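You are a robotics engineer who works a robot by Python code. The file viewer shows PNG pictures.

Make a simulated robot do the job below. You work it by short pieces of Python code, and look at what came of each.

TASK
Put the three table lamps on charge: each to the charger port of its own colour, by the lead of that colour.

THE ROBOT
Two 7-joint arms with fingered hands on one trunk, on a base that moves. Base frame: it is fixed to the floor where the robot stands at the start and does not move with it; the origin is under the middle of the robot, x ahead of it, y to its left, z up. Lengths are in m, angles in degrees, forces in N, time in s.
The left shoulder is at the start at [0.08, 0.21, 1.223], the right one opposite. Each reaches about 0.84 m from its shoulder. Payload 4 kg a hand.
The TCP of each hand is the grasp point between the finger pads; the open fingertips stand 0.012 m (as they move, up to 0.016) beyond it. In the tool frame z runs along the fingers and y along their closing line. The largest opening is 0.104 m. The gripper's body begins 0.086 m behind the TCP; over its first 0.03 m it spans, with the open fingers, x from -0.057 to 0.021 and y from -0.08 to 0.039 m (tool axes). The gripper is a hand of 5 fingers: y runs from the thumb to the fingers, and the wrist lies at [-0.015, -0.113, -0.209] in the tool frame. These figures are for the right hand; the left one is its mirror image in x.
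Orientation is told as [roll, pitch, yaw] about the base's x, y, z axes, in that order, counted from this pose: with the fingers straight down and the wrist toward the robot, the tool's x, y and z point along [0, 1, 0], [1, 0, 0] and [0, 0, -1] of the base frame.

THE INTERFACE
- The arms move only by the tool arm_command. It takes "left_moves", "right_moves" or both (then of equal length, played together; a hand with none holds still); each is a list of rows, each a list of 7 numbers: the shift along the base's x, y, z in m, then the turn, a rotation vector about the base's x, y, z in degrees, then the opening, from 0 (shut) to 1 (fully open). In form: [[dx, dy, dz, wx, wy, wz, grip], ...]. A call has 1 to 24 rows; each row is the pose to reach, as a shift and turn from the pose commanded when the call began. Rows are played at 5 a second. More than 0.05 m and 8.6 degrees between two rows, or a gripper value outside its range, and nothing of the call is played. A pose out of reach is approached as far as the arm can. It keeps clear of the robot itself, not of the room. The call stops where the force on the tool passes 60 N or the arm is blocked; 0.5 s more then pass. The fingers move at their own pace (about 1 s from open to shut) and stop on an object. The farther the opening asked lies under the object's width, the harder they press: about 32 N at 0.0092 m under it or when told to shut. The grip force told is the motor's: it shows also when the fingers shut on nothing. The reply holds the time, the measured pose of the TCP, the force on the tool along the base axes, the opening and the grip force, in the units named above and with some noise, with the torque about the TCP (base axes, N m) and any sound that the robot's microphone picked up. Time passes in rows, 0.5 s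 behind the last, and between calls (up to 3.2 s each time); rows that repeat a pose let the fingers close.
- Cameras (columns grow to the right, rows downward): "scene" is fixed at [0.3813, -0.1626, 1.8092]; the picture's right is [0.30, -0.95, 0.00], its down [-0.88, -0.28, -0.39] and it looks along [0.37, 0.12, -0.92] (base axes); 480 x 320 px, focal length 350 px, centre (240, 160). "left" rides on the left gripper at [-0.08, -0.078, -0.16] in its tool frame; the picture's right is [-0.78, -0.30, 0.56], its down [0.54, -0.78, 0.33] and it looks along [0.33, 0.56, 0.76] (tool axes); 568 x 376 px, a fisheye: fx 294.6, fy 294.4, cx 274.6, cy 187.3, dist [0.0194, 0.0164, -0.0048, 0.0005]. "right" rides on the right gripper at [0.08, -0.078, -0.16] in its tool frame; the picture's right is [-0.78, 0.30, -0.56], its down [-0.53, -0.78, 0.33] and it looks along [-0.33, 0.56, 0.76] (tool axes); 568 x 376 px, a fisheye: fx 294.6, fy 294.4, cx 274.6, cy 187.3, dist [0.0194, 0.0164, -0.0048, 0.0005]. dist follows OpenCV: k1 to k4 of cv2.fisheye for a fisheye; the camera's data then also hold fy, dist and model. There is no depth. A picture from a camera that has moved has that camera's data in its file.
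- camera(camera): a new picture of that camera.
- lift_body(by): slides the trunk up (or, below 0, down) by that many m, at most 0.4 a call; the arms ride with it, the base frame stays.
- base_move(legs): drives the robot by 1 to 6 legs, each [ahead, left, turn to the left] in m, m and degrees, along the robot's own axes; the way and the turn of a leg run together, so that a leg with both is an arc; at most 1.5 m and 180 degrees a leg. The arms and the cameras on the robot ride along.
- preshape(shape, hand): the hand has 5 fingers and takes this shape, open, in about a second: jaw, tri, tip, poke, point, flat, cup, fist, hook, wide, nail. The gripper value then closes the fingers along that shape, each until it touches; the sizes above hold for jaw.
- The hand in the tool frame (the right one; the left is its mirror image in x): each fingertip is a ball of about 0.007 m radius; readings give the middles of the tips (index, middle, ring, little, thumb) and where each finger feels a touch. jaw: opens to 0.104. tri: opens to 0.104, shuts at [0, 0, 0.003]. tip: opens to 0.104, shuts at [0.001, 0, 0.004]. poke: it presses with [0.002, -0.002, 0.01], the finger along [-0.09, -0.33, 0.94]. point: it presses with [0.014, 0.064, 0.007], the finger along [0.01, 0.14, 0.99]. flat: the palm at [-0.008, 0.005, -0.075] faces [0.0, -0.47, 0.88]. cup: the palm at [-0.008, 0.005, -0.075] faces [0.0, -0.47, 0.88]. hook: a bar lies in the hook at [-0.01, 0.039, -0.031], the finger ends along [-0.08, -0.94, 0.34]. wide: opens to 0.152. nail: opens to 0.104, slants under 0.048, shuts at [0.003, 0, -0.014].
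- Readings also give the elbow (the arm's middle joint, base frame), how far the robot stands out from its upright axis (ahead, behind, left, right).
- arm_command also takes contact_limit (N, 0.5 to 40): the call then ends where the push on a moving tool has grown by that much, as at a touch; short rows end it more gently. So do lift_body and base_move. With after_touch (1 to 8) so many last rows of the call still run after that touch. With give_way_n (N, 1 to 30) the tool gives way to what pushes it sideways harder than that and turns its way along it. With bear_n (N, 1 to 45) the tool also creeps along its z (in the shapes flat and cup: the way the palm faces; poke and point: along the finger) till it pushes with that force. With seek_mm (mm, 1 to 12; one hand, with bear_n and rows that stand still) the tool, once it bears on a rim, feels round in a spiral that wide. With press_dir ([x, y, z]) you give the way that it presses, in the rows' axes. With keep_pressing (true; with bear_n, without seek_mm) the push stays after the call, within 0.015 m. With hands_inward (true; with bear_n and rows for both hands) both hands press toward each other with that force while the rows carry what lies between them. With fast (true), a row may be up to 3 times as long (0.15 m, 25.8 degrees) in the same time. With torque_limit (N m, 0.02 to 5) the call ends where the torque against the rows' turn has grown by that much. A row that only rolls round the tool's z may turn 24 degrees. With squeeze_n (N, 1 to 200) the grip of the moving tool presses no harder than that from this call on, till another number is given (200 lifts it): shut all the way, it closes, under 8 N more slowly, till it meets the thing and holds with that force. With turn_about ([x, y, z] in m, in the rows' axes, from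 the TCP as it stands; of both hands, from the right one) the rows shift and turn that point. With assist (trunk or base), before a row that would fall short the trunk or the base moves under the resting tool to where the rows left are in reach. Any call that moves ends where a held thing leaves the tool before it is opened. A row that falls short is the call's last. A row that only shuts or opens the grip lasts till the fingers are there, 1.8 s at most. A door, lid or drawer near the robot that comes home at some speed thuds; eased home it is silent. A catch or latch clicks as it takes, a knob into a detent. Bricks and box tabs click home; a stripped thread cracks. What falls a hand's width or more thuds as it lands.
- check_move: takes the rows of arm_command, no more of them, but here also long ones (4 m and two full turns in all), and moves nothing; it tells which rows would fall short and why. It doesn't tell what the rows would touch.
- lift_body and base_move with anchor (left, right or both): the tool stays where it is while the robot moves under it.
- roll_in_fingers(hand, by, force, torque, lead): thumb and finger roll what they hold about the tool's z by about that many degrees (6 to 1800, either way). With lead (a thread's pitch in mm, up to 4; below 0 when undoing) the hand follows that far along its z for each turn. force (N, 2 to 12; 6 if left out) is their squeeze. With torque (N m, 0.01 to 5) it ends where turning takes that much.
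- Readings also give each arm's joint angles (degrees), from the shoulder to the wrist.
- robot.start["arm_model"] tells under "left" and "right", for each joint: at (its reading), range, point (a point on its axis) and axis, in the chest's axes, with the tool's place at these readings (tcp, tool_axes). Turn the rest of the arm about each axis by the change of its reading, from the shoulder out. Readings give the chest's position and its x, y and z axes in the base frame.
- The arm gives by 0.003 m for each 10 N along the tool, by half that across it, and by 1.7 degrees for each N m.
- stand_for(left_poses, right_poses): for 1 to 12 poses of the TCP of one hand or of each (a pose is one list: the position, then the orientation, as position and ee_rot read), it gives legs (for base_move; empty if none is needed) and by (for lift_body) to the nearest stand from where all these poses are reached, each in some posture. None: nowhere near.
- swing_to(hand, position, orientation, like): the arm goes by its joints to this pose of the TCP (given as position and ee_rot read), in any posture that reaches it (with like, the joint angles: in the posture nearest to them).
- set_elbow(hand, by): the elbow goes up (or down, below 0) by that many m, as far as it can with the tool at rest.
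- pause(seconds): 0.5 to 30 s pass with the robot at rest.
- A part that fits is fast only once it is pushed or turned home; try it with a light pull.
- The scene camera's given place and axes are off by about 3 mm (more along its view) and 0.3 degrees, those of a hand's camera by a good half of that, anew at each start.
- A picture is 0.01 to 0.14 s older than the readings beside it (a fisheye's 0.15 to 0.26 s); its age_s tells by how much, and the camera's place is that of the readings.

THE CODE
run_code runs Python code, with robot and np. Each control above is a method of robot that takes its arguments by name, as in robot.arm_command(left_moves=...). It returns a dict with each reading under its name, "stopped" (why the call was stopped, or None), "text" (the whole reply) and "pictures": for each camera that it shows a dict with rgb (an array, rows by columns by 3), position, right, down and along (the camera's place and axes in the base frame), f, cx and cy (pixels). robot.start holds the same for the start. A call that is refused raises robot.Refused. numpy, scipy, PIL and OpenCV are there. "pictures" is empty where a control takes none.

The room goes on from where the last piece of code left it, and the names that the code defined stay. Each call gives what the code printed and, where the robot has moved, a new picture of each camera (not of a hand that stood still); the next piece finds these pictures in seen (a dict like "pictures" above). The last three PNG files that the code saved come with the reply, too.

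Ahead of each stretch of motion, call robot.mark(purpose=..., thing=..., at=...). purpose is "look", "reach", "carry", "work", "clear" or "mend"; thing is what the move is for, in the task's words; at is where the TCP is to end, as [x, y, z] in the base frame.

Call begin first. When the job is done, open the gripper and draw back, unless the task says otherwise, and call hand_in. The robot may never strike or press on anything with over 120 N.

Request:
begin()

```text
The code runs in /workdir/runs/start0.
clock: 0.0
left_position: [0.5361, 0.1426, 1.0811]
left_ee_rot: [0.0, 0.1, 0.0]
left_force: [-0.1, -0.1, -1.0]
left_torque: [-0.01, 0.02, 0.0]
left_width: 0.1038
left_grip_force: 0.0
left_shape: jaw
left_fingertips: [[-0.0059, 0.0584, 0.0018], [0.0112, 0.0589, 0.0033], [0.0285, 0.0601, -0.0002], [0.0437, 0.0572, -0.0188], [0.0002, -0.0588, 0.0023]]
left_joint angles: [-5.2, 50.7, -4.5, 101.3, -2.3, -115.3, 7.6]
left_elbow: [0.298, 0.1949, 1.0181]
right_position: [0.504, -0.3133, 1.1341]
right_ee_rot: [-0.1, 0.1, 0.0]
right_force: [-0.3, -0.1, -0.3]
right_torque: [-0.01, 0.0, 0.0]
right_width: 0.1034
right_grip_force: 0.1
right_shape: jaw
right_fingertips: [[0.0067, 0.0577, 0.0022], [-0.0116, 0.0586, 0.004], [-0.0285, 0.0593, 0.0], [-0.0431, 0.0566, -0.0182], [-0.0003, -0.0595, 0.0022]]
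right_joint angles: [42.3, 64.3, -26.4, 101.2, 41.4, -115.5, 11.8]
right_elbow: [0.2678, -0.3921, 1.0777]
trunk travel left (down, up): [-0.598, 0.242]
robot x, y, heading: [-0.0006, -0.0016, -0.1]
stands out: [0.612, 0.27, 0.279, 0.463]
chest position: [0.0036, -0.0014, 1.2232]
chest axes: [[1.0, 0.0, -0.0029], [0.0, 1.0, 0.0007], [0.0029, -0.0007, 1.0]]
at 0 s; pictures: scene, right, left
```

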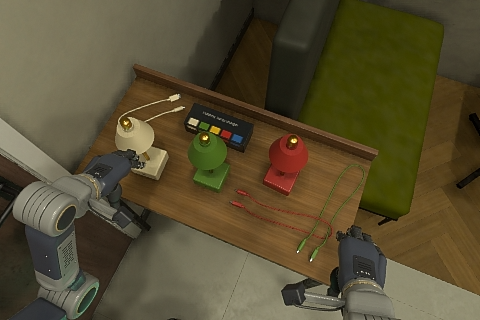

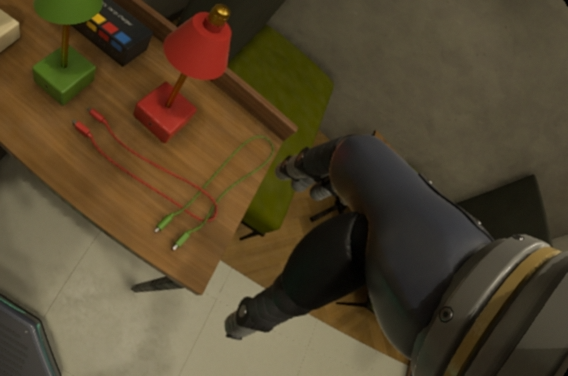

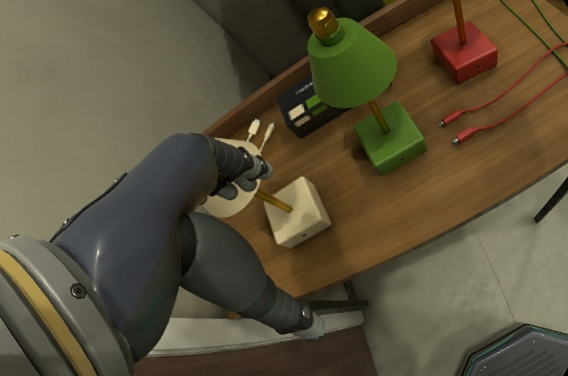

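```python
import numpy as np, cv2
from PIL import Image
print(robot.start.keys())
P=robot.start['pictures']
for k,v in P.items():
    print(k,{a:(b if a!='rgb' else b.shape) for a,b in v.items()})
def save(rgb,name,box=None,s=3):
    im=Image.fromarray(rgb)
    if box: im=im.crop(box)
    im=im.resize((im.width*s,im.height*s),Image.BICUBIC)
    im.save(name)
save(P['scene']['rgb'],'s.png',(90,50,400,290),4)
save(P['left']['rgb'],'l.png',(180,0,568,280),3)
save(P['right']['rgb'],'r.png',(0,0,320,300),3)
print(robot.start['arm_model'])
print(robot.start['text'])
```

```text
dict_keys(['stopped', 'text', 'clock', 'left_position', 'left_ee_rot', 'left_force', 'left_torque', 'left_width', 'left_grip_force', 'left_shape', 'left_fingertips', 'left_joint angles', 'left_elbow', 'right_position', 'right_ee_rot', 'right_force', 'right_torque', 'right_width', 'right_grip_force', 'right_shape', 'right_fingertips', 'right_joint angles', 'right_elbow', 'trunk travel left (down, up)', 'robot x, y, heading', 'stands out', 'chest position', 'chest axes', 'pictures', 'arm_model'])
scene {'position': array([ 0.3813, -0.1626,  1.8092]), 'right': array([ 0.3029, -0.953 ,  0.    ]), 'down': array([-0.878, -0.279, -0.389]), 'along': array([ 0.3707,  0.1178, -0.9212]), 'f': 349.6, 'cx': 240.0, 'cy': 160.0, 'age_s': 0.013, 'rgb': (320, 480, 3)}
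right {'position': array([ 0.4264, -0.2319,  1.2955]), 'right': array([ 0.2972, -0.7763,  0.556 ]), 'down': array([-0.7776, -0.5347, -0.3309]), 'along': array([ 0.5542, -0.334 , -0.7625]), 'f': 294.6, 'cx': 274.6, 'cy': 187.3, 'fy': 294.4, 'dist': array([ 0.0194,  0.0164, -0.0048,  0.0005]), 'model': 'fisheye', 'age_s': 0.237, 'rgb': (376, 568, 3)}
left {'position': array([0.458 , 0.0612, 1.2414]), 'right': array([-0.2965, -0.7756, -0.5573]), 'down': array([-0.7777,  0.5348, -0.3306]), 'along': array([ 0.5543,  0.3353, -0.7617]), 'f': 294.6, 'cx': 274.6, 'cy': 187.3, 'fy': 294.4, 'dist': array([ 0.0194,  0.0164, -0.0048,  0.0005]), 'model': 'fisheye', 'age_s': 0.209, 'rgb': (376, 568, 3)}
{'left': {'at': [-5.21, 50.74, -4.54, 101.33, -2.27, -115.28, 7.6], 'range': [[-107.0, 107.0], [-66.0, 124.0], [-147.0, 147.0], [2.0, 147.0], [-164.0, 164.0], [-115.0, 115.0], [-172.0, 172.0]], 'point': [[0.0763, 0.211, 0.0702], [0.0765, 0.2109, 0.0002], [0.1461, 0.2046, -0.0566], [0.296, 0.1924, -0.2045], [0.3221, 0.1829, -0.1105], [0.4149, 0.1586, 0.0696], [0.4573, 0.1586, 0.0139]], 'axis': [[-0.0029, 0.0007, 1.0], [-0.0908, -0.9959, 0.0005], [-0.7728, 0.0707, 0.6306], [-0.1402, -0.9883, -0.0609], [-0.455, 0.1189, -0.8825], [-0.1053, -0.9913, -0.0793], [-0.6053, 0.0006, 0.796]], 'slides': [False, False, False, False, False, False, False], 'tcp': [0.5293, 0.1435, -0.1391], 'tool_axes': [[0.0, 1.0, -0.0007], [1.0, 0.0, 0.0043], [0.0043, -0.0007, -1.0]]}, 'right': {'at': [42.32, 64.32, -26.41, 101.21, 41.42, -115.46, 11.79], 'range': [[-107.0, 107.0], [-66.0, 124.0], [-147.0, 147.0], [2.0, 147.0], [-164.0, 164.0], [-115.0, 115.0], [-172.0, 172.0]], 'point': [[0.0763, -0.209, 0.0705], [0.0765, -0.2091, 0.0005], [0.1366, -0.2637, -0.0383], [0.2651, -0.3926, -0.145], [0.2923, -0.3632, -0.0555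], [0.3827, -0.3255, 0.1235], [0.4251, -0.3255, 0.0678]], 'axis': [[0.0029, -0.0007, -1.0], [-0.6732, -0.7394, -0.0014], [0.6676, -0.607, -0.431], [-0.4616, -0.7917, 0.4001], [0.4432, 0.1849, 0.8772], [0.1623, -0.9789, 0.1243], [0.6054, -0.0007, -0.7959]], 'slides': [False, False, False, False, False, False, False], 'tcp': [0.4971, -0.3106, -0.0853], 'tool_axes': [[0.0003, 1.0, -0.0006], [1.0, -0.0003, 0.0045], [0.0045, -0.0006, -1.0]]}}
clock: 0.0
left_position: [0.5361, 0.1426, 1.0811]
left_ee_rot: [0.0, 0.1, 0.0]
left_force: [-0.1, -0.1, -1.0]
left_torque: [-0.01, 0.02, 0.0]
left_width: 0.1038
left_grip_force: 0.0
left_shape: jaw
left_fingertips: [[-0.0059, 0.0584, 0.0018], [0.0112, 0.0589, 0.0033], [0.0285, 0.0601, -0.0002], [0.0437, 0.0572, -0.0188], [0.0002, -0.0588, 0.0023]]
left_joint angles: [-5.2, 50.7, -4.5, 101.3, -2.3, -115.3, 7.6]
left_elbow: [0.298, 0.1949, 1.0181]
right_position: [0.504, -0.3133, 1.1341]
right_ee_rot: [-0.1, 0.1, 0.0]
right_force: [-0.3, -0.1, -0.3]
right_torque: [-0.01, 0.0, 0.0]
right_width: 0.1034
right_grip_force: 0.1
right_shape: jaw
right_fingertips: [[0.0067, 0.0577, 0.0022], [-0.0116, 0.0586, 0.004], [-0.0285, 0.0593, 0.0], [-0.0431, 0.0566, -0.0182], [-0.0003, -0.0595, 0.0022]]
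right_joint angles: [42.3, 64.3, -26.4, 101.2, 41.4, -115.5, 11.8]
right_elbow: [0.2678, -0.3921, 1.0777]
trunk travel left (down, up): [-0.598, 0.242]
robot x, y, heading: [-0.0006, -0.0016, -0.1]
stands out: [0.612, 0.27, 0.279, 0.463]
chest position: [0.0036, -0.0014, 1.2232]
chest axes: [[1.0, 0.0, -0.0029], [0.0, 1.0, 0.0007], [0.0029, -0.0007, 1.0]]
at 0 s; pictures: s.png, l.png, r.png
```

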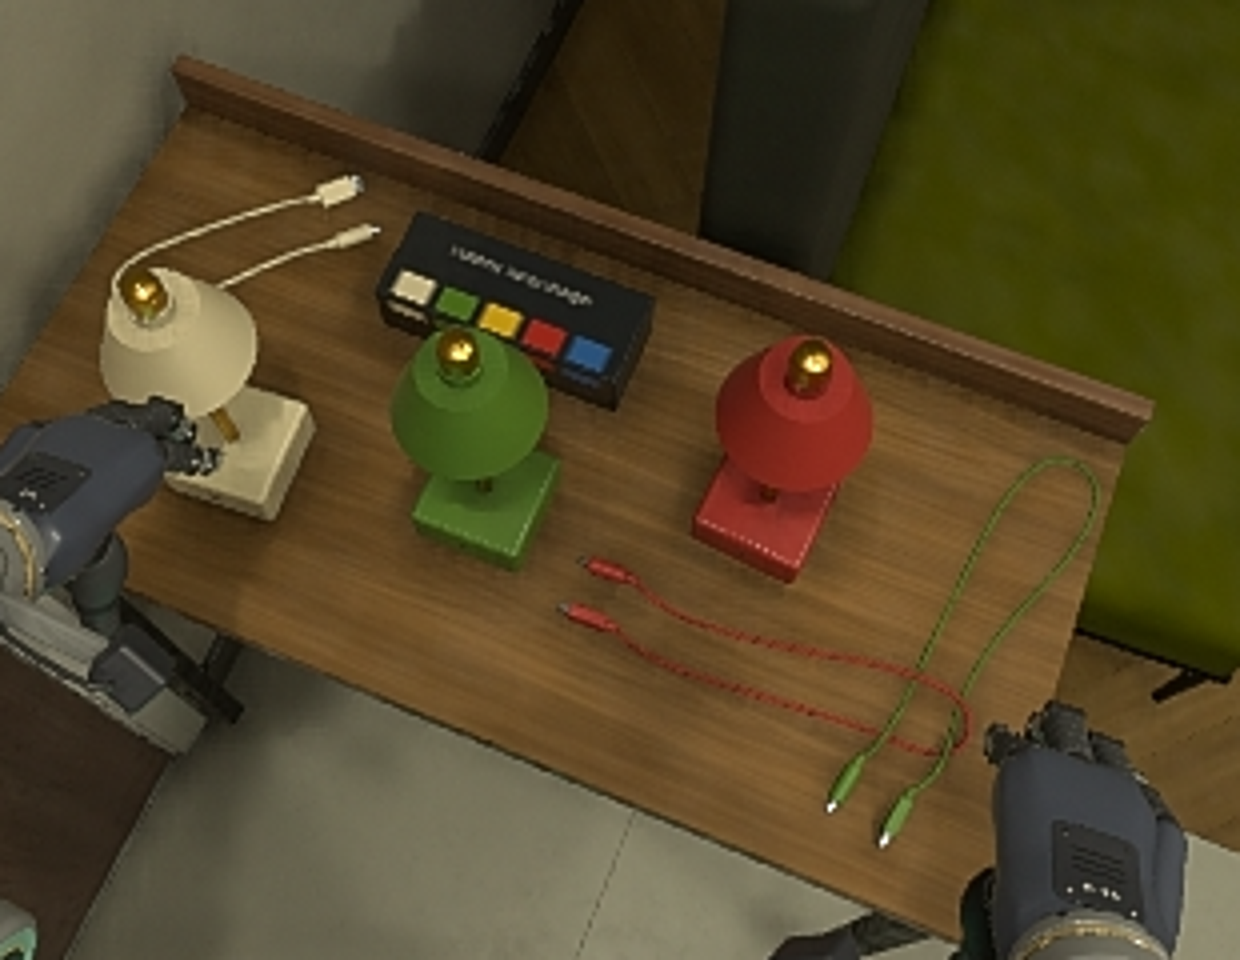

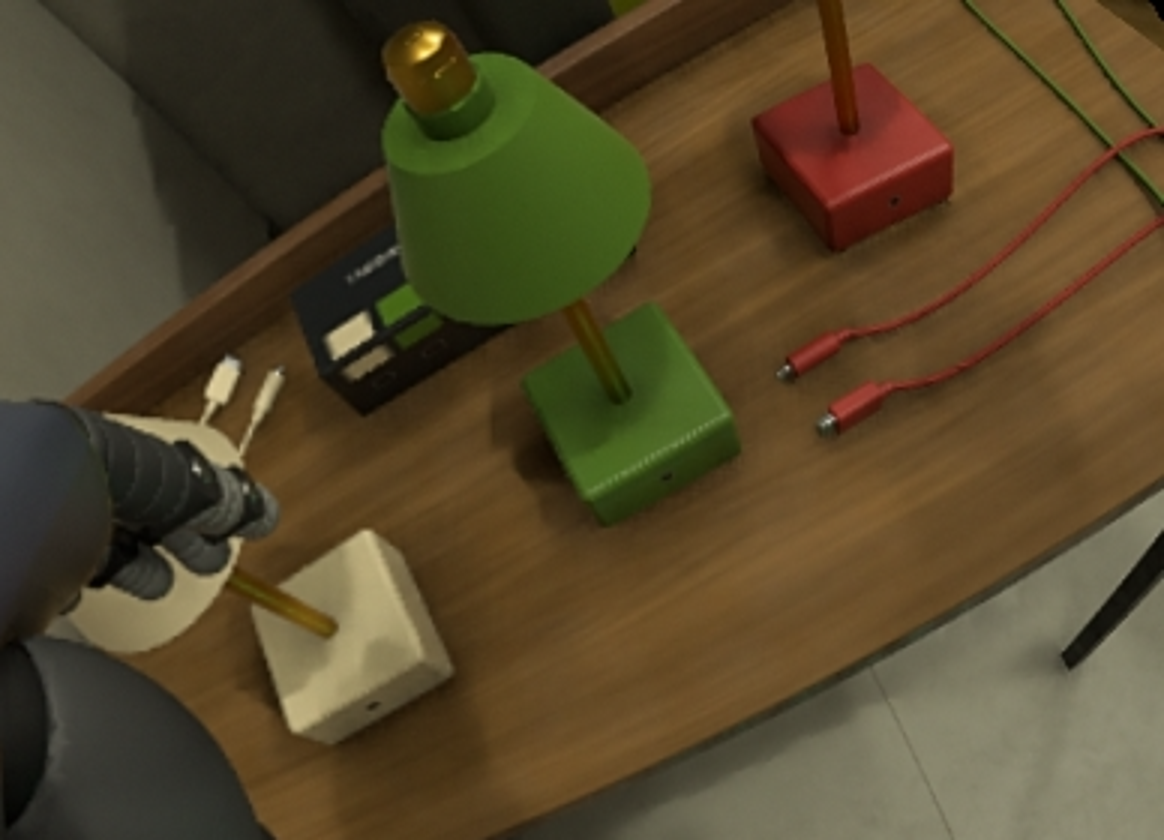

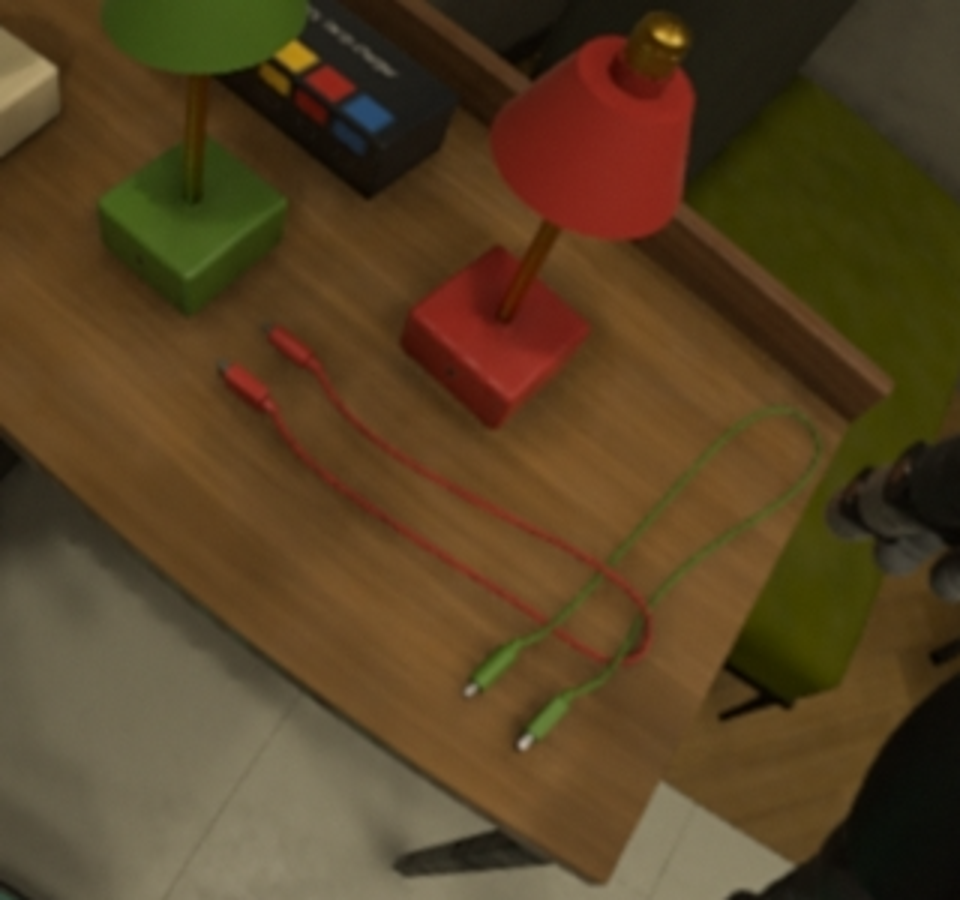

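```python
def cam(name,n=1):
    ps=[robot.camera(camera=name)['pictures'][name] for _ in range(n)]
    p=dict(ps[-1]); p['rgb']=np.mean([q['rgb'].astype(float) for q in ps],0).round().astype(np.uint8)
    return p
def ray(p,u,v):
    if p.get('model')=='fisheye':
        K=np.array([[p['f'],0,p['cx']],[0,p['fy'],p['cy']],[0,0,1.]])
        xy=cv2.fisheye.undistortPoints(np.array([[[u,v]]],float),K,np.array(p['dist'],float))[0,0]
    else: xy=[(u-p['cx'])/p['f'],(v-p['cy'])/p['f']]
    d=xy[0]*np.array(p['right'])+xy[1]*np.array(p['down'])+np.array(p['along'])
    return np.array(p['position']),d/np.linalg.norm(d)
def proj(p,X):
    X=np.atleast_2d(np.array(X,float))-np.array(p['position'])
    c=np.stack([X@p['right'],X@p['down'],X@p['along']],1)
    if p.get('model')=='fisheye':
        r=np.hypot(c[:,0],c[:,1]); th=np.arctan2(r,c[:,2]); k=p['dist']
        td=th*(1+k[0]*th**2+k[1]*th**4+k[2]*th**6+k[3]*th**8)
        s=td/np.maximum(r,1e-12)
        return np.stack([p['cx']+p['f']*c[:,0]*s,p['cy']+p['fy']*c[:,1]*s],1)
    return np.stack([p['cx']+p['f']*c[:,0]/c[:,2],p['cy']+p['f']*c[:,1]/c[:,2]],1)
def onz(p,u,v,z):
    o,d=ray(p,u,v); return o+d*(z-o[2])/d[2]
def tri(*obs):
    A=np.zeros((3,3));b=np.zeros(3);R=[]
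    for p,u,v in obs:
        o,d=ray(p,u,v);M=np.eye(3)-np.outer(d,d);A+=M;b+=M@o;R.append((o,M))
    X=np.linalg.solve(A,b)
    return X,[round(float(np.linalg.norm(M@(X-o)))*1000,1) for o,M in R]
from PIL import ImageDraw
def zoom(p,box,name,s=8,gain=1.0,marks=None,grid=10):
    x0,y0,x1,y1=box
    rgb=p['rgb'].astype(float)
    if gain!=1: rgb=255*(rgb/255)**(1/gain)
    M=np.array([[s,0,-(x0-0.5)*s-0.5],[0,s,-(y0-0.5)*s-0.5]],float)
    im=cv2.warpAffine(rgb.astype(np.float32),M,((x1-x0)*s,(y1-y0)*s),flags=cv2.INTER_CUBIC)
    im=Image.fromarray(np.clip(im,0,255).astype(np.uint8)); d=ImageDraw.Draw(im)
    f=lambda u,v:((u-x0+0.5)*s-0.5,(v-y0+0.5)*s-0.5)
    if grid:
        for u in range((x0//grid+1)*grid,x1,grid):
            x,_=f(u,0); d.line([x,0,x,8],fill='cyan'); d.text((x+2,8),str(u),fill='cyan')
            for v in range((y0//grid+1)*grid,y1,grid):
                x,y=f(u,v); d.point([(x,y),(x+1,y),(x-1,y),(x,y+1),(x,y-1)],fill='cyan')
        for v in range((y0//grid+1)*grid,y1,grid):
            _,y=f(0,v); d.line([0,y,8,y],fill='cyan'); d.text((10,y-5),str(v),fill='cyan')
    if marks is not None:
        for u,v in marks:
            x,y=f(u,v); d.ellipse([x-3,y-3,x+3,y+3],outline='magenta')
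    if name: im.save(name)
    return im
np.set_printoptions(precision=4,suppress=True)
S0=cam('scene',8);L0=cam('left',8);R0=cam('right',8)
zoom(L0,(230,70,380,200),'a.png',8,1.6)
zoom(S0,(110,80,260,200),'b.png',8,1.5)
zoom(L0,(350,0,510,180),'c.png',7,1.4)
print(robot.camera(camera='scene')['text'])
```

```text
taken
at 0 s; pictures: a.png, b.png, c.png
```

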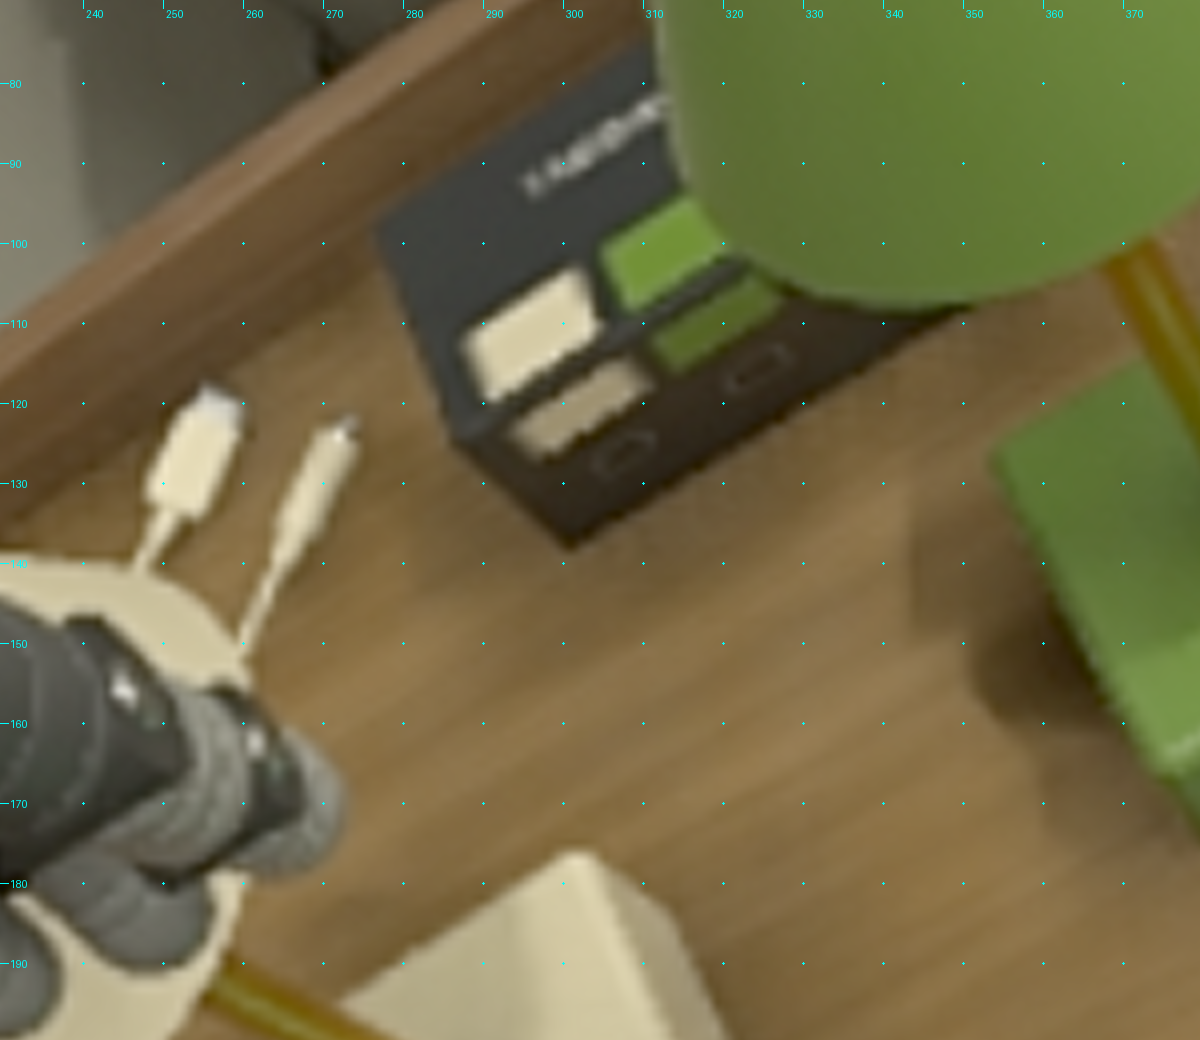

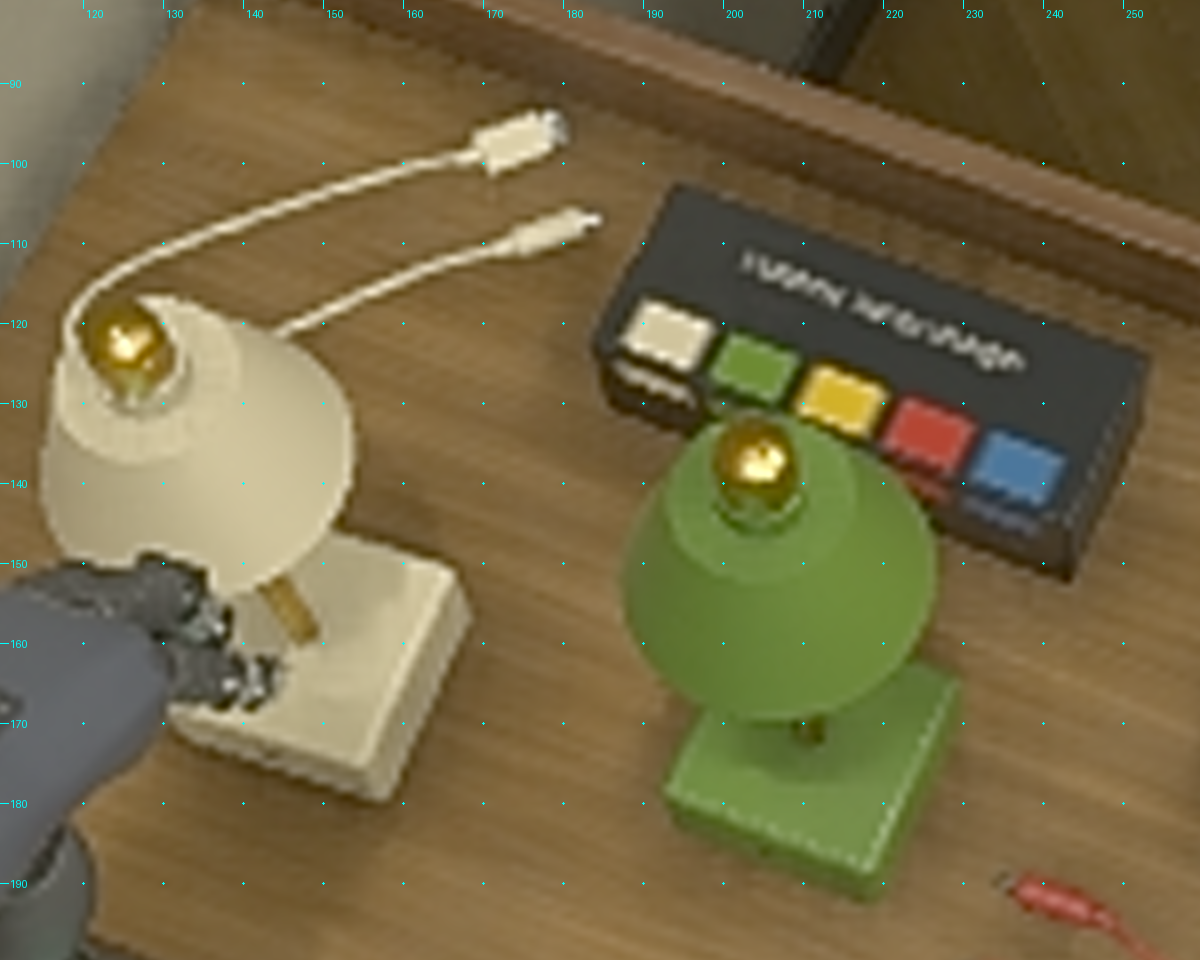

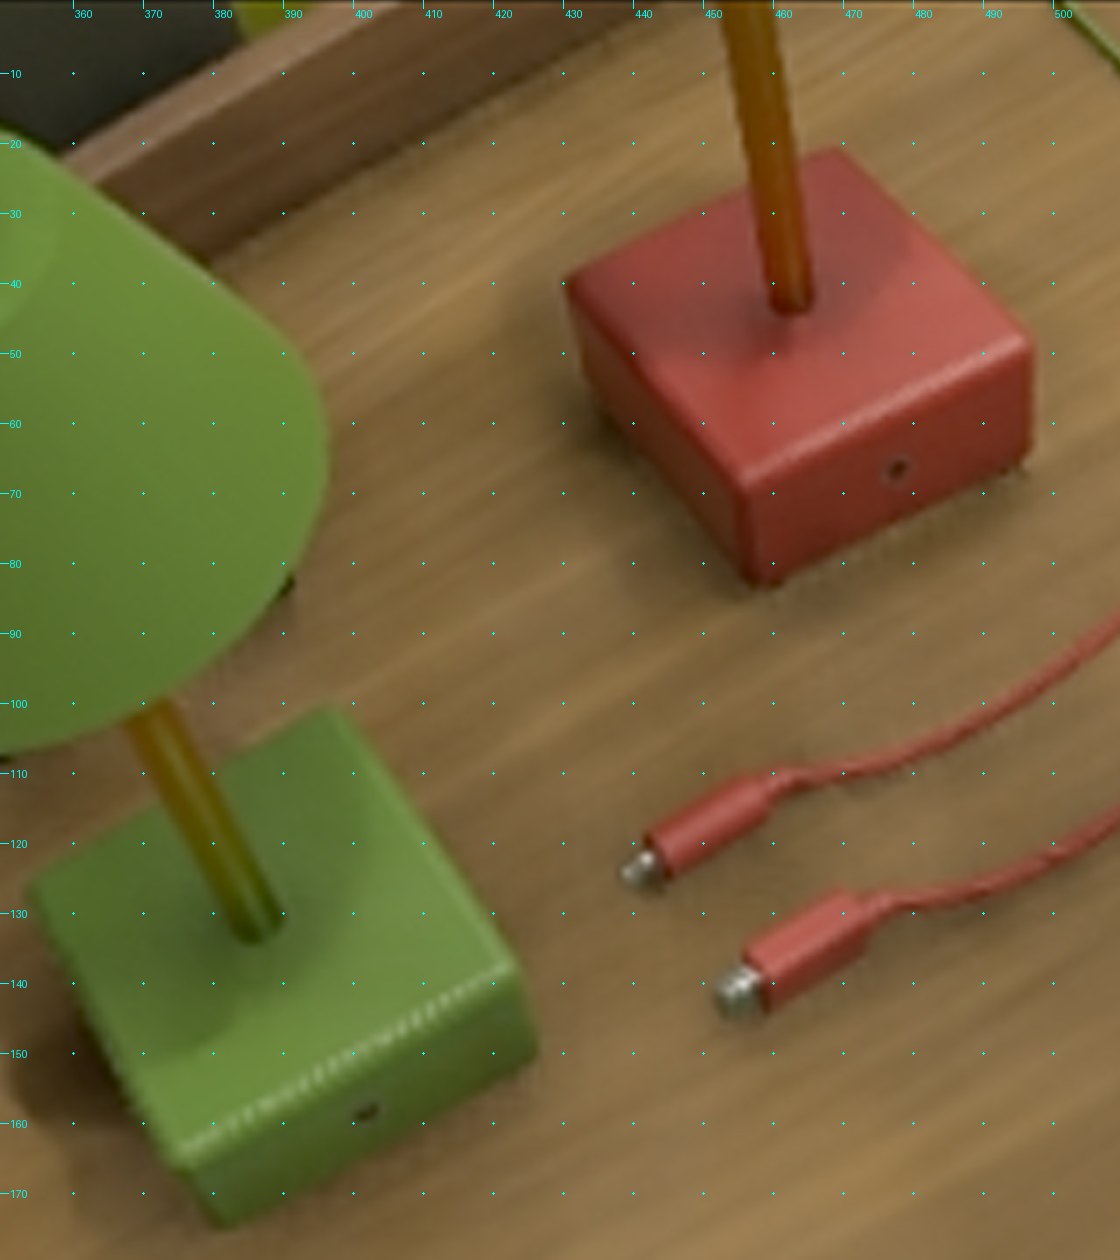

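```python
zoom(R0,(55,0,185,150),'a.png',8,1.7)
zoom(R0,(135,165,245,265),'b.png',10,1.4)
zoom(S0,(215,130,380,270),'c.png',7,1.4)
```

```text
at 0 s; pictures: a.png, b.png, c.png
```

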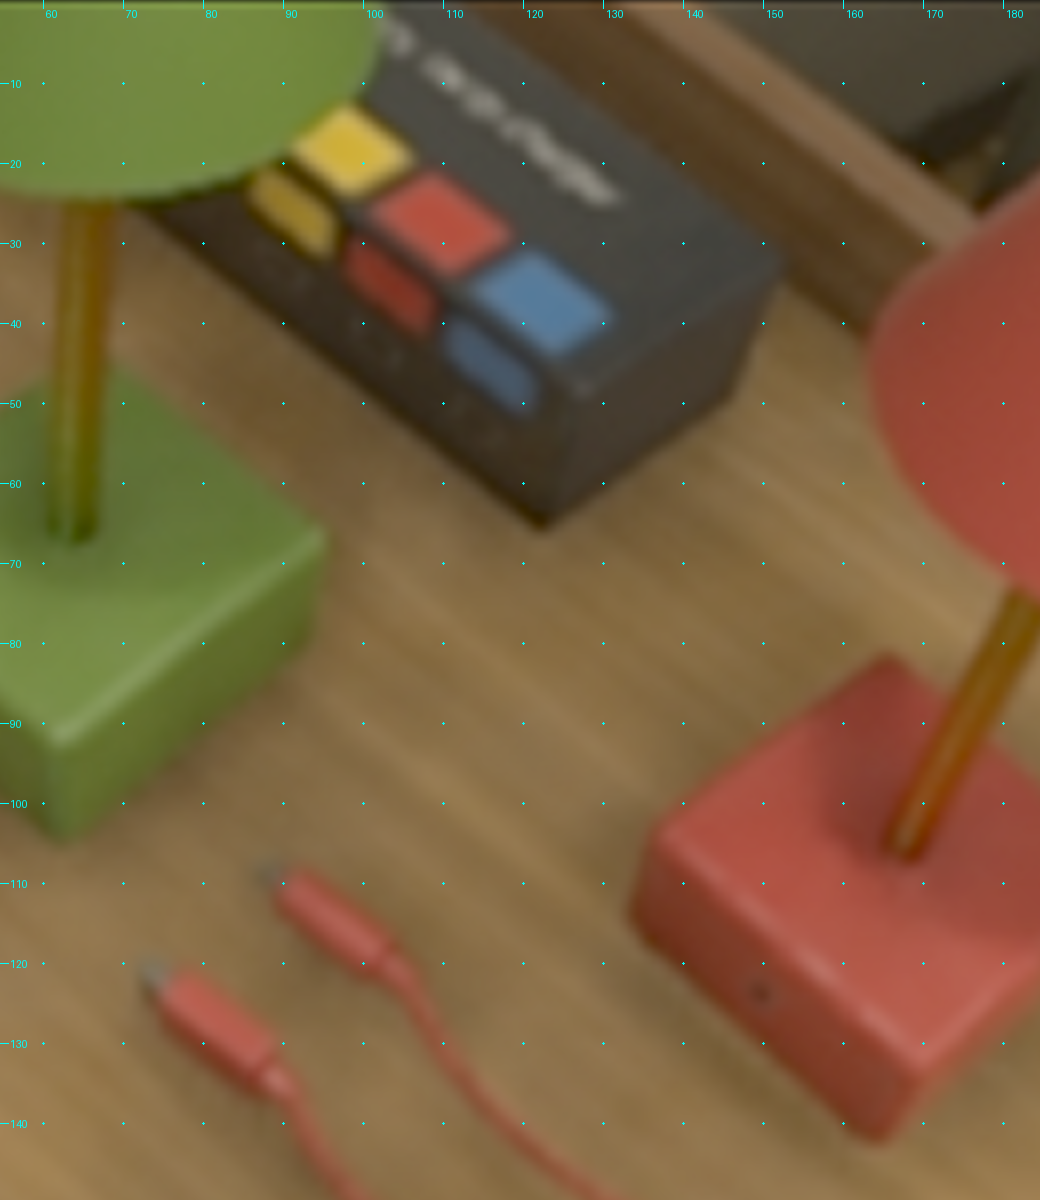

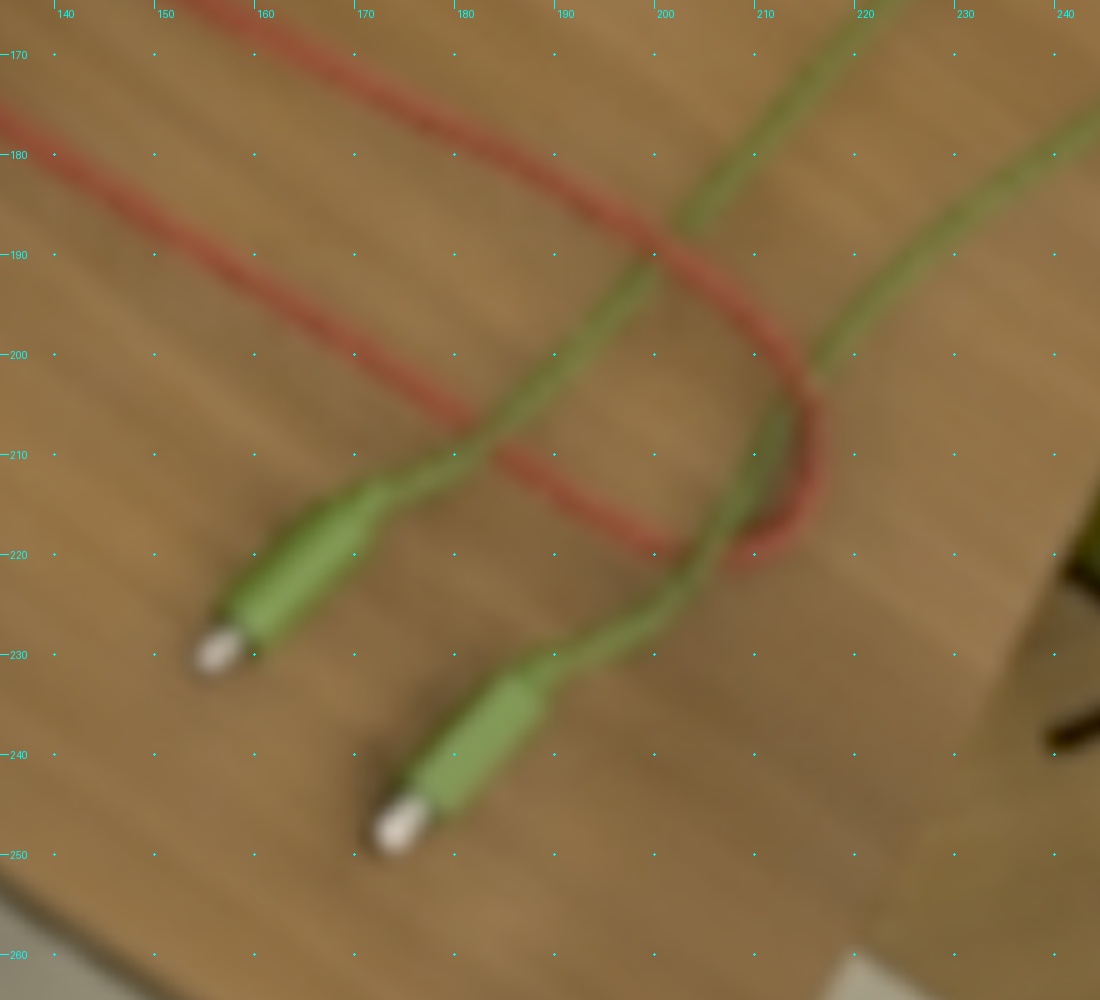

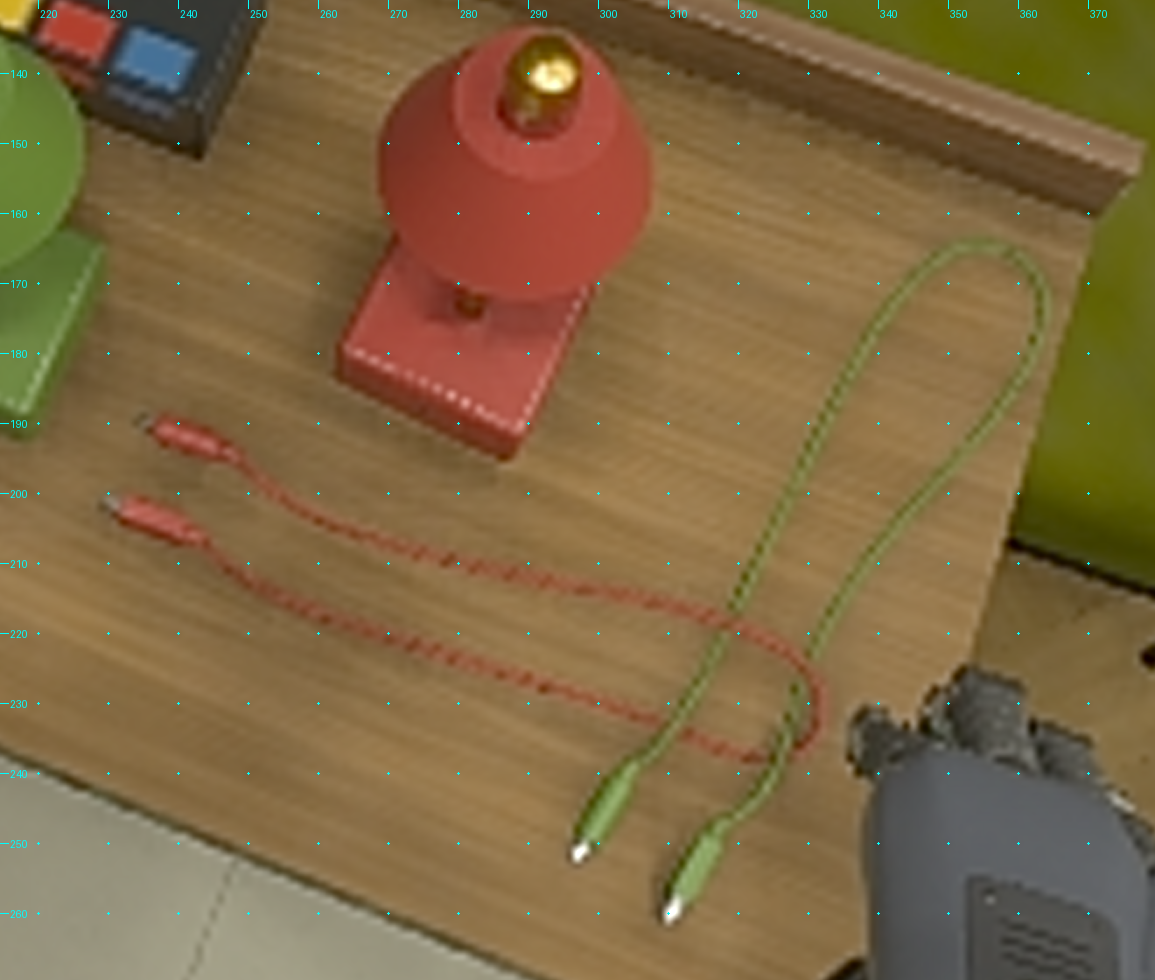

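```python
T={
'gFRb':[(S0,218.5,192),(L0,426,150),(R0,62,105)],
'rFLb':[(S0,262.5,183.5),(L0,458,84),(R0,133,115)],
'rFRb':[(S0,287,195),(L0,497,66),(R0,164,143)],
'cFLb':[(S0,186,130.5),(L0,301,138)],
'cFRb':[(S0,243.3,152),(R0,122,66)],
'cFRt':[(S0,242,146),(R0,127.5,48.5)],
'cBRt':[(S0,253,124),(R0,152.5,32)],
'cBLt':[(S0,194,102.5),(L0,276.3,97.5)],
'cFLt':[(S0,183.7,123),(L0,286.3,124.5)],
'rbar':[(S0,235,190),(L0,441,124),(R0,88,109)],
'rflat':[(S0,230,201.5),(L0,454.5,141.5),(R0,73.5,121.5)],
'rsock':[(L0,477.7,66.5),(R0,149.7,123.5)],
'gstem':[(S0,210.7,171.5),(L0,386.5,131.5),(R0,63.7,65.5)],
'rstem':[(S0,281.7,173),(L0,462.5,42.5),(R0,167.5,105.5)],
'wflat':[(S0,179,95.6),(L0,257,120)],
'wbar':[(S0,183.5,107),(L0,272,123.5)],
'g1':[(S0,297.3,251.3),(R0,156.3,229.8)],
'g2':[(S0,310.5,259.5),(R0,174.3,247.3)],
'wlab':[(S0,193,121.5),(L0,296,111.5)],
'rlab':[(S0,225.7,134),(R0,109.8,27.5)],
'ylab':[(S0,214.6,129.7),(R0,98.3,18.5)],
'blab':[(S0,236.8,138.2),(R0,122.3,37.5)],
'gtop':[(S0,204,137.5),(L0,323,21)],
'rtop':[(S0,292.3,140),(R0,219,14)],
}
for k,v in T.items(): print(k,*tri(*v))
```

```text
gFRb [ 0.6585 -0.0087  0.8247] [2.6, 1.3, 2.1]
rFLb [ 0.7236 -0.1242  0.8246] [2.0, 1.1, 1.4]
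rFRb [ 0.7113 -0.2026  0.8231] [2.3, 2.0, 0.4]
cFLb [0.8235 0.158  0.8221] [0.1, 0.1]
cFRb [ 0.8074 -0.0361  0.8187] [1.9, 1.9]
cFRt [ 0.8037 -0.036   0.8728] [1.5, 1.5]
cBRt [ 0.8839 -0.0431  0.8702] [1.3, 1.3]
cBLt [0.8983 0.1515 0.8763] [0.5, 0.5]
cFLt [0.8208 0.1567 0.8773] [0.7, 0.7]
rbar [ 0.6786 -0.0531  0.8288] [1.8, 0.9, 1.4]
rflat [ 0.6401 -0.0506  0.8333] [1.5, 0.9, 0.7]
rsock [ 0.7133 -0.1626  0.8477] [0.7, 0.7]
gstem [0.7008 0.0273 0.8636] [1.2, 0.8, 0.9]
rstem [ 0.7574 -0.1696  0.8638] [1.9, 1.1, 2.1]
wflat [0.9341 0.2242 0.83  ] [0.1, 0.1]
wbar [0.9007 0.1969 0.8251] [0.9, 0.9]
g1 [ 0.5662 -0.2704  0.8198] [0.1, 0.1]
g2 [ 0.5553 -0.3099  0.8221] [0.2, 0.2]
wlab [0.8348 0.1313 0.8755] [0.2, 0.2]
rlab [0.8253 0.0245 0.8725] [1.0, 1.0]
ylab [0.831  0.0613 0.8691] [0.3, 0.3]
blab [ 0.8221 -0.0114  0.8721] [1.1, 1.1]
gtop [0.7024 0.0262 1.081 ] [1.3, 1.3]
rtop [ 0.7608 -0.1694  1.0771] [0.4, 0.4]
at 0 s; pictures: none, as the robot has not moved
```

```python
def plane_view(p,O,U,V,w,h,res,name=None,gain=1.0):
    # pixel (i,j) -> O+U*i*res+V*j*res
    ii,jj=np.meshgrid(np.arange(w),np.arange(h))
    X=np.array(O)+ii.reshape(-1,1)*res*np.array(U)+jj.reshape(-1,1)*res*np.array(V)
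    uv=proj(p,X).astype(np.float32)
    rgb=p['rgb'].astype(np.float32)
    if gain!=1: rgb=255*(rgb/255)**(1/gain)
    im=cv2.remap(rgb,uv[:,0].reshape(h,w),uv[:,1].reshape(h,w),cv2.INTER_CUBIC)
    im=Image.fromarray(np.clip(im,0,255).astype(np.uint8))
    if name: im.save(name)
    return im
def top(p,xr,yr,z,res,name,gain=1.3,step=0.05,marks=None):
    w=int((yr[1]-yr[0])/res);h=int((xr[1]-xr[0])/res)
    im=plane_view(p,[xr[1],yr[1],z],[0,-1,0],[-1,0,0],w,h,res,None,gain); d=ImageDraw.Draw(im)
    xs=np.arange(np.ceil(xr[0]/step)*step,xr[1],step); ys=np.arange(np.ceil(yr[0]/step)*step,yr[1],step)
    for x in xs:
        j=(xr[1]-x)/res; d.text((2,j-5),'%.3f'%x,fill='cyan')
        for y in ys:
            i=(yr[1]-y)/res; d.line([i-2,j,i+2,j],fill='cyan'); d.line([i,j-2,i,j+2],fill='cyan')
    for y in ys: d.text(((yr[1]-y)/res-12,2),'%.3f'%y,fill='cyan')
    if marks is not None:
        for m in marks:
            i=(yr[1]-m[1])/res;j=(xr[1]-m[0])/res; d.ellipse([i-3,j-3,i+3,j+3],outline='magenta')
    if name: im.save(name)
    return im
top(S0,(0.42,1.05),(-0.5,0.5),0.826,0.0008,'a.png')
top(L0,(0.42,1.05),(-0.5,0.5),0.826,0.0008,'b.png')
top(R0,(0.42,1.05),(-0.5,0.5),0.826,0.0008,'c.png')
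```

```text
at 0 s; pictures: a.png, b.png, c.png
```

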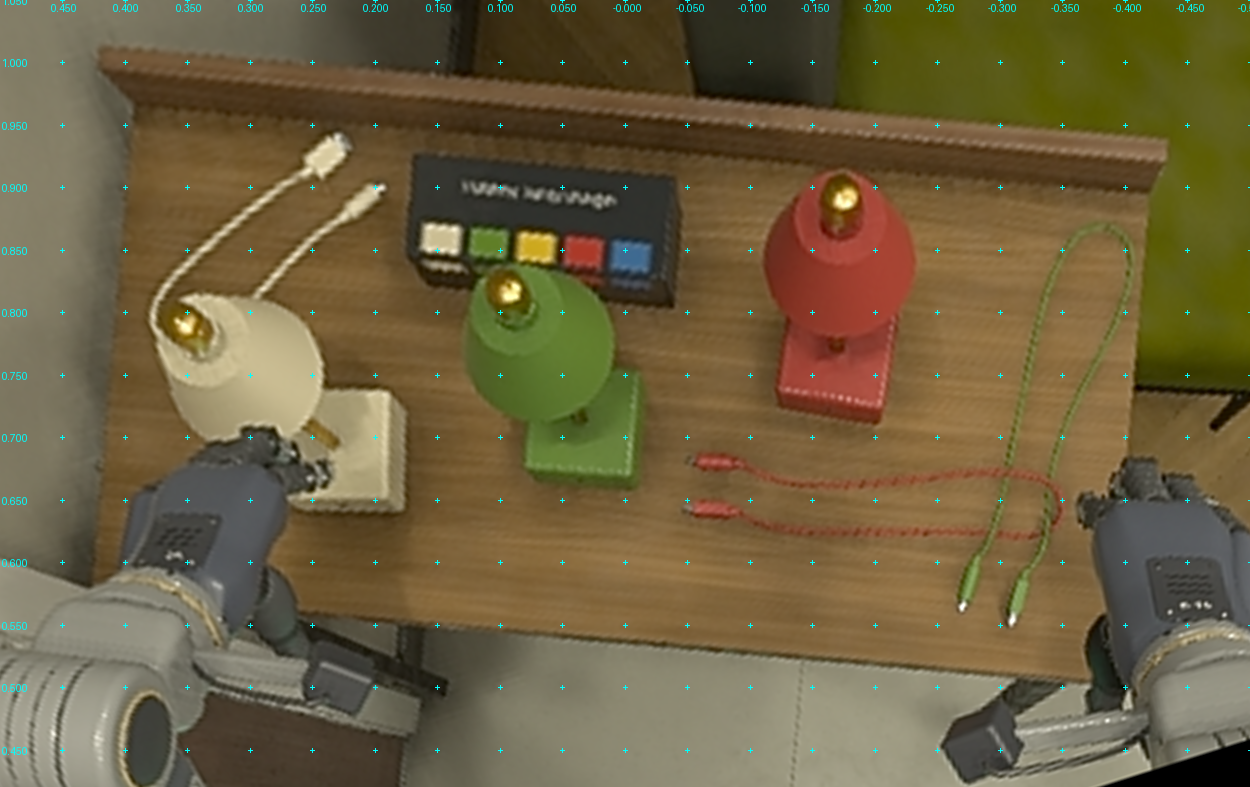

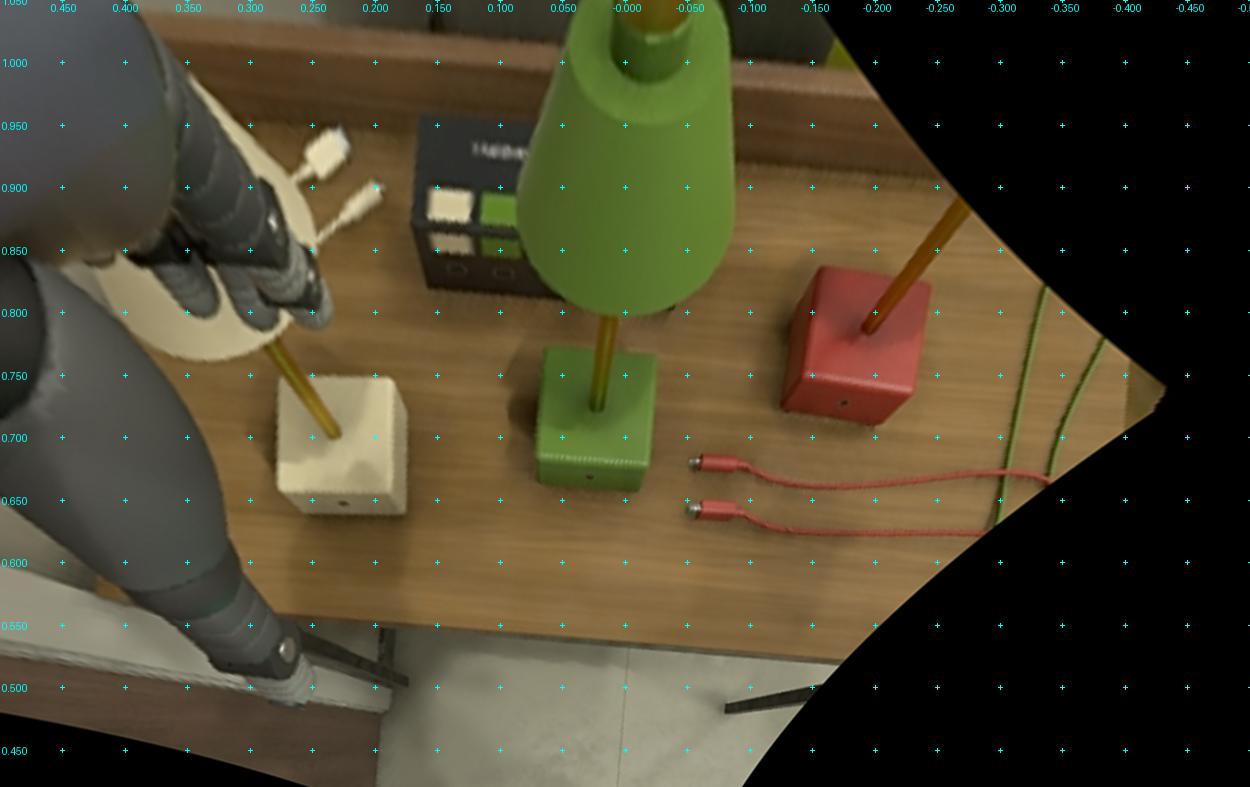

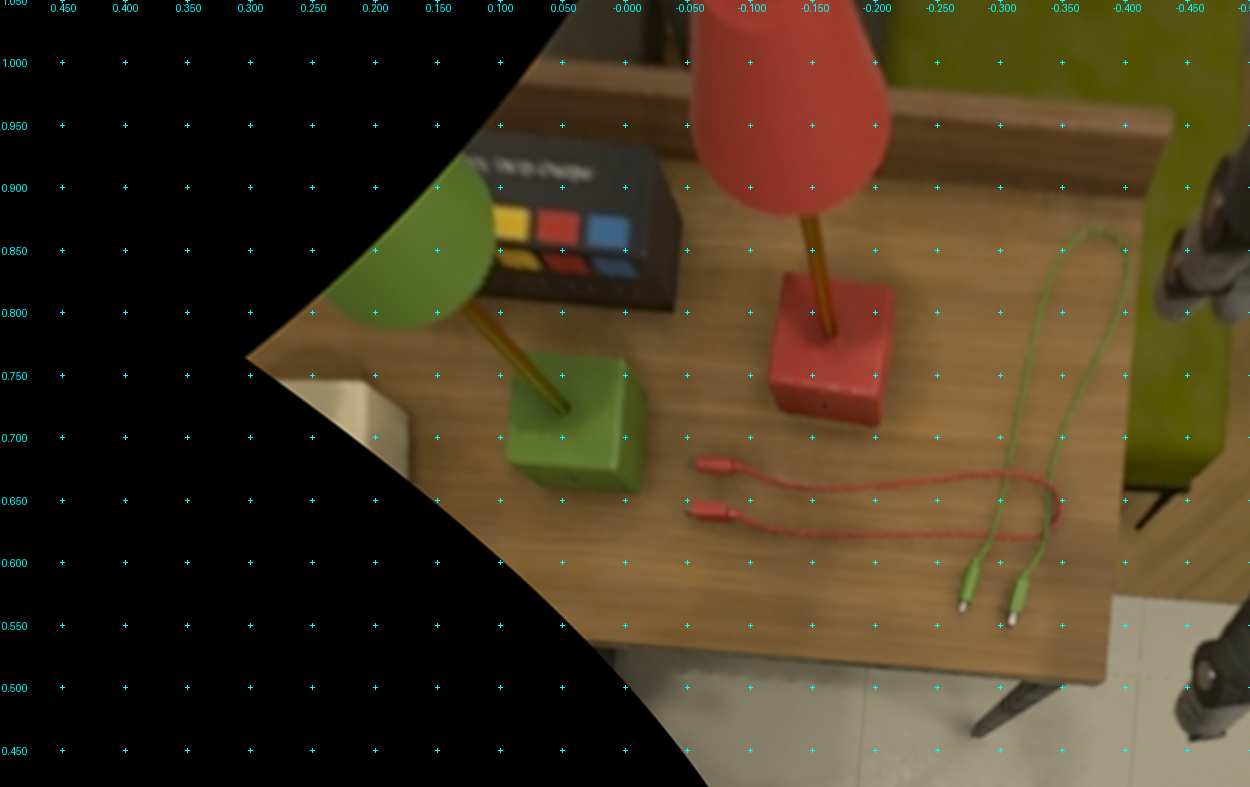

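```python
zoom(S0,(0,0,480,320),'a.png',3,1.5,grid=40)
zoom(L0,(150,180,568,376),'b.png',3,1.5,grid=40)
cA=np.array([0.8235,0.158,0.822]); cB=np.array([0.8074,-0.036,0.822]); cu=(cB-cA)/np.linalg.norm(cB-cA)
a=plane_view(L0,cA-0.01*cu+[0,0,0.06],cu,[0,0,-1],1100,350,0.0002,None,2.2)
b=plane_view(R0,cA-0.01*cu+[0,0,0.06],cu,[0,0,-1],1100,350,0.0002,None,2.2)
im=Image.new('RGB',(1100,700)); im.paste(a,(0,0)); im.paste(b,(0,350)); im.save('c.png')
for uv in [(215,85),(250,10),(0,120),(70,175),(140,235),(100,320)]: print(uv,onz(S0,*uv,0))
```

```text
(215, 85) [ 1.5419  0.3682 -0.    ]
(250, 10) [2.1948 0.3417 0.    ]
(0, 120) [0.9245 1.4965 0.    ]
(70, 175) [0.7396 0.9355 0.    ]
(140, 235) [0.5536 0.4326 0.    ]
(100, 320) [0.1304 0.4493 0.    ]
at 0 s; pictures: a.png, b.png, c.png
```

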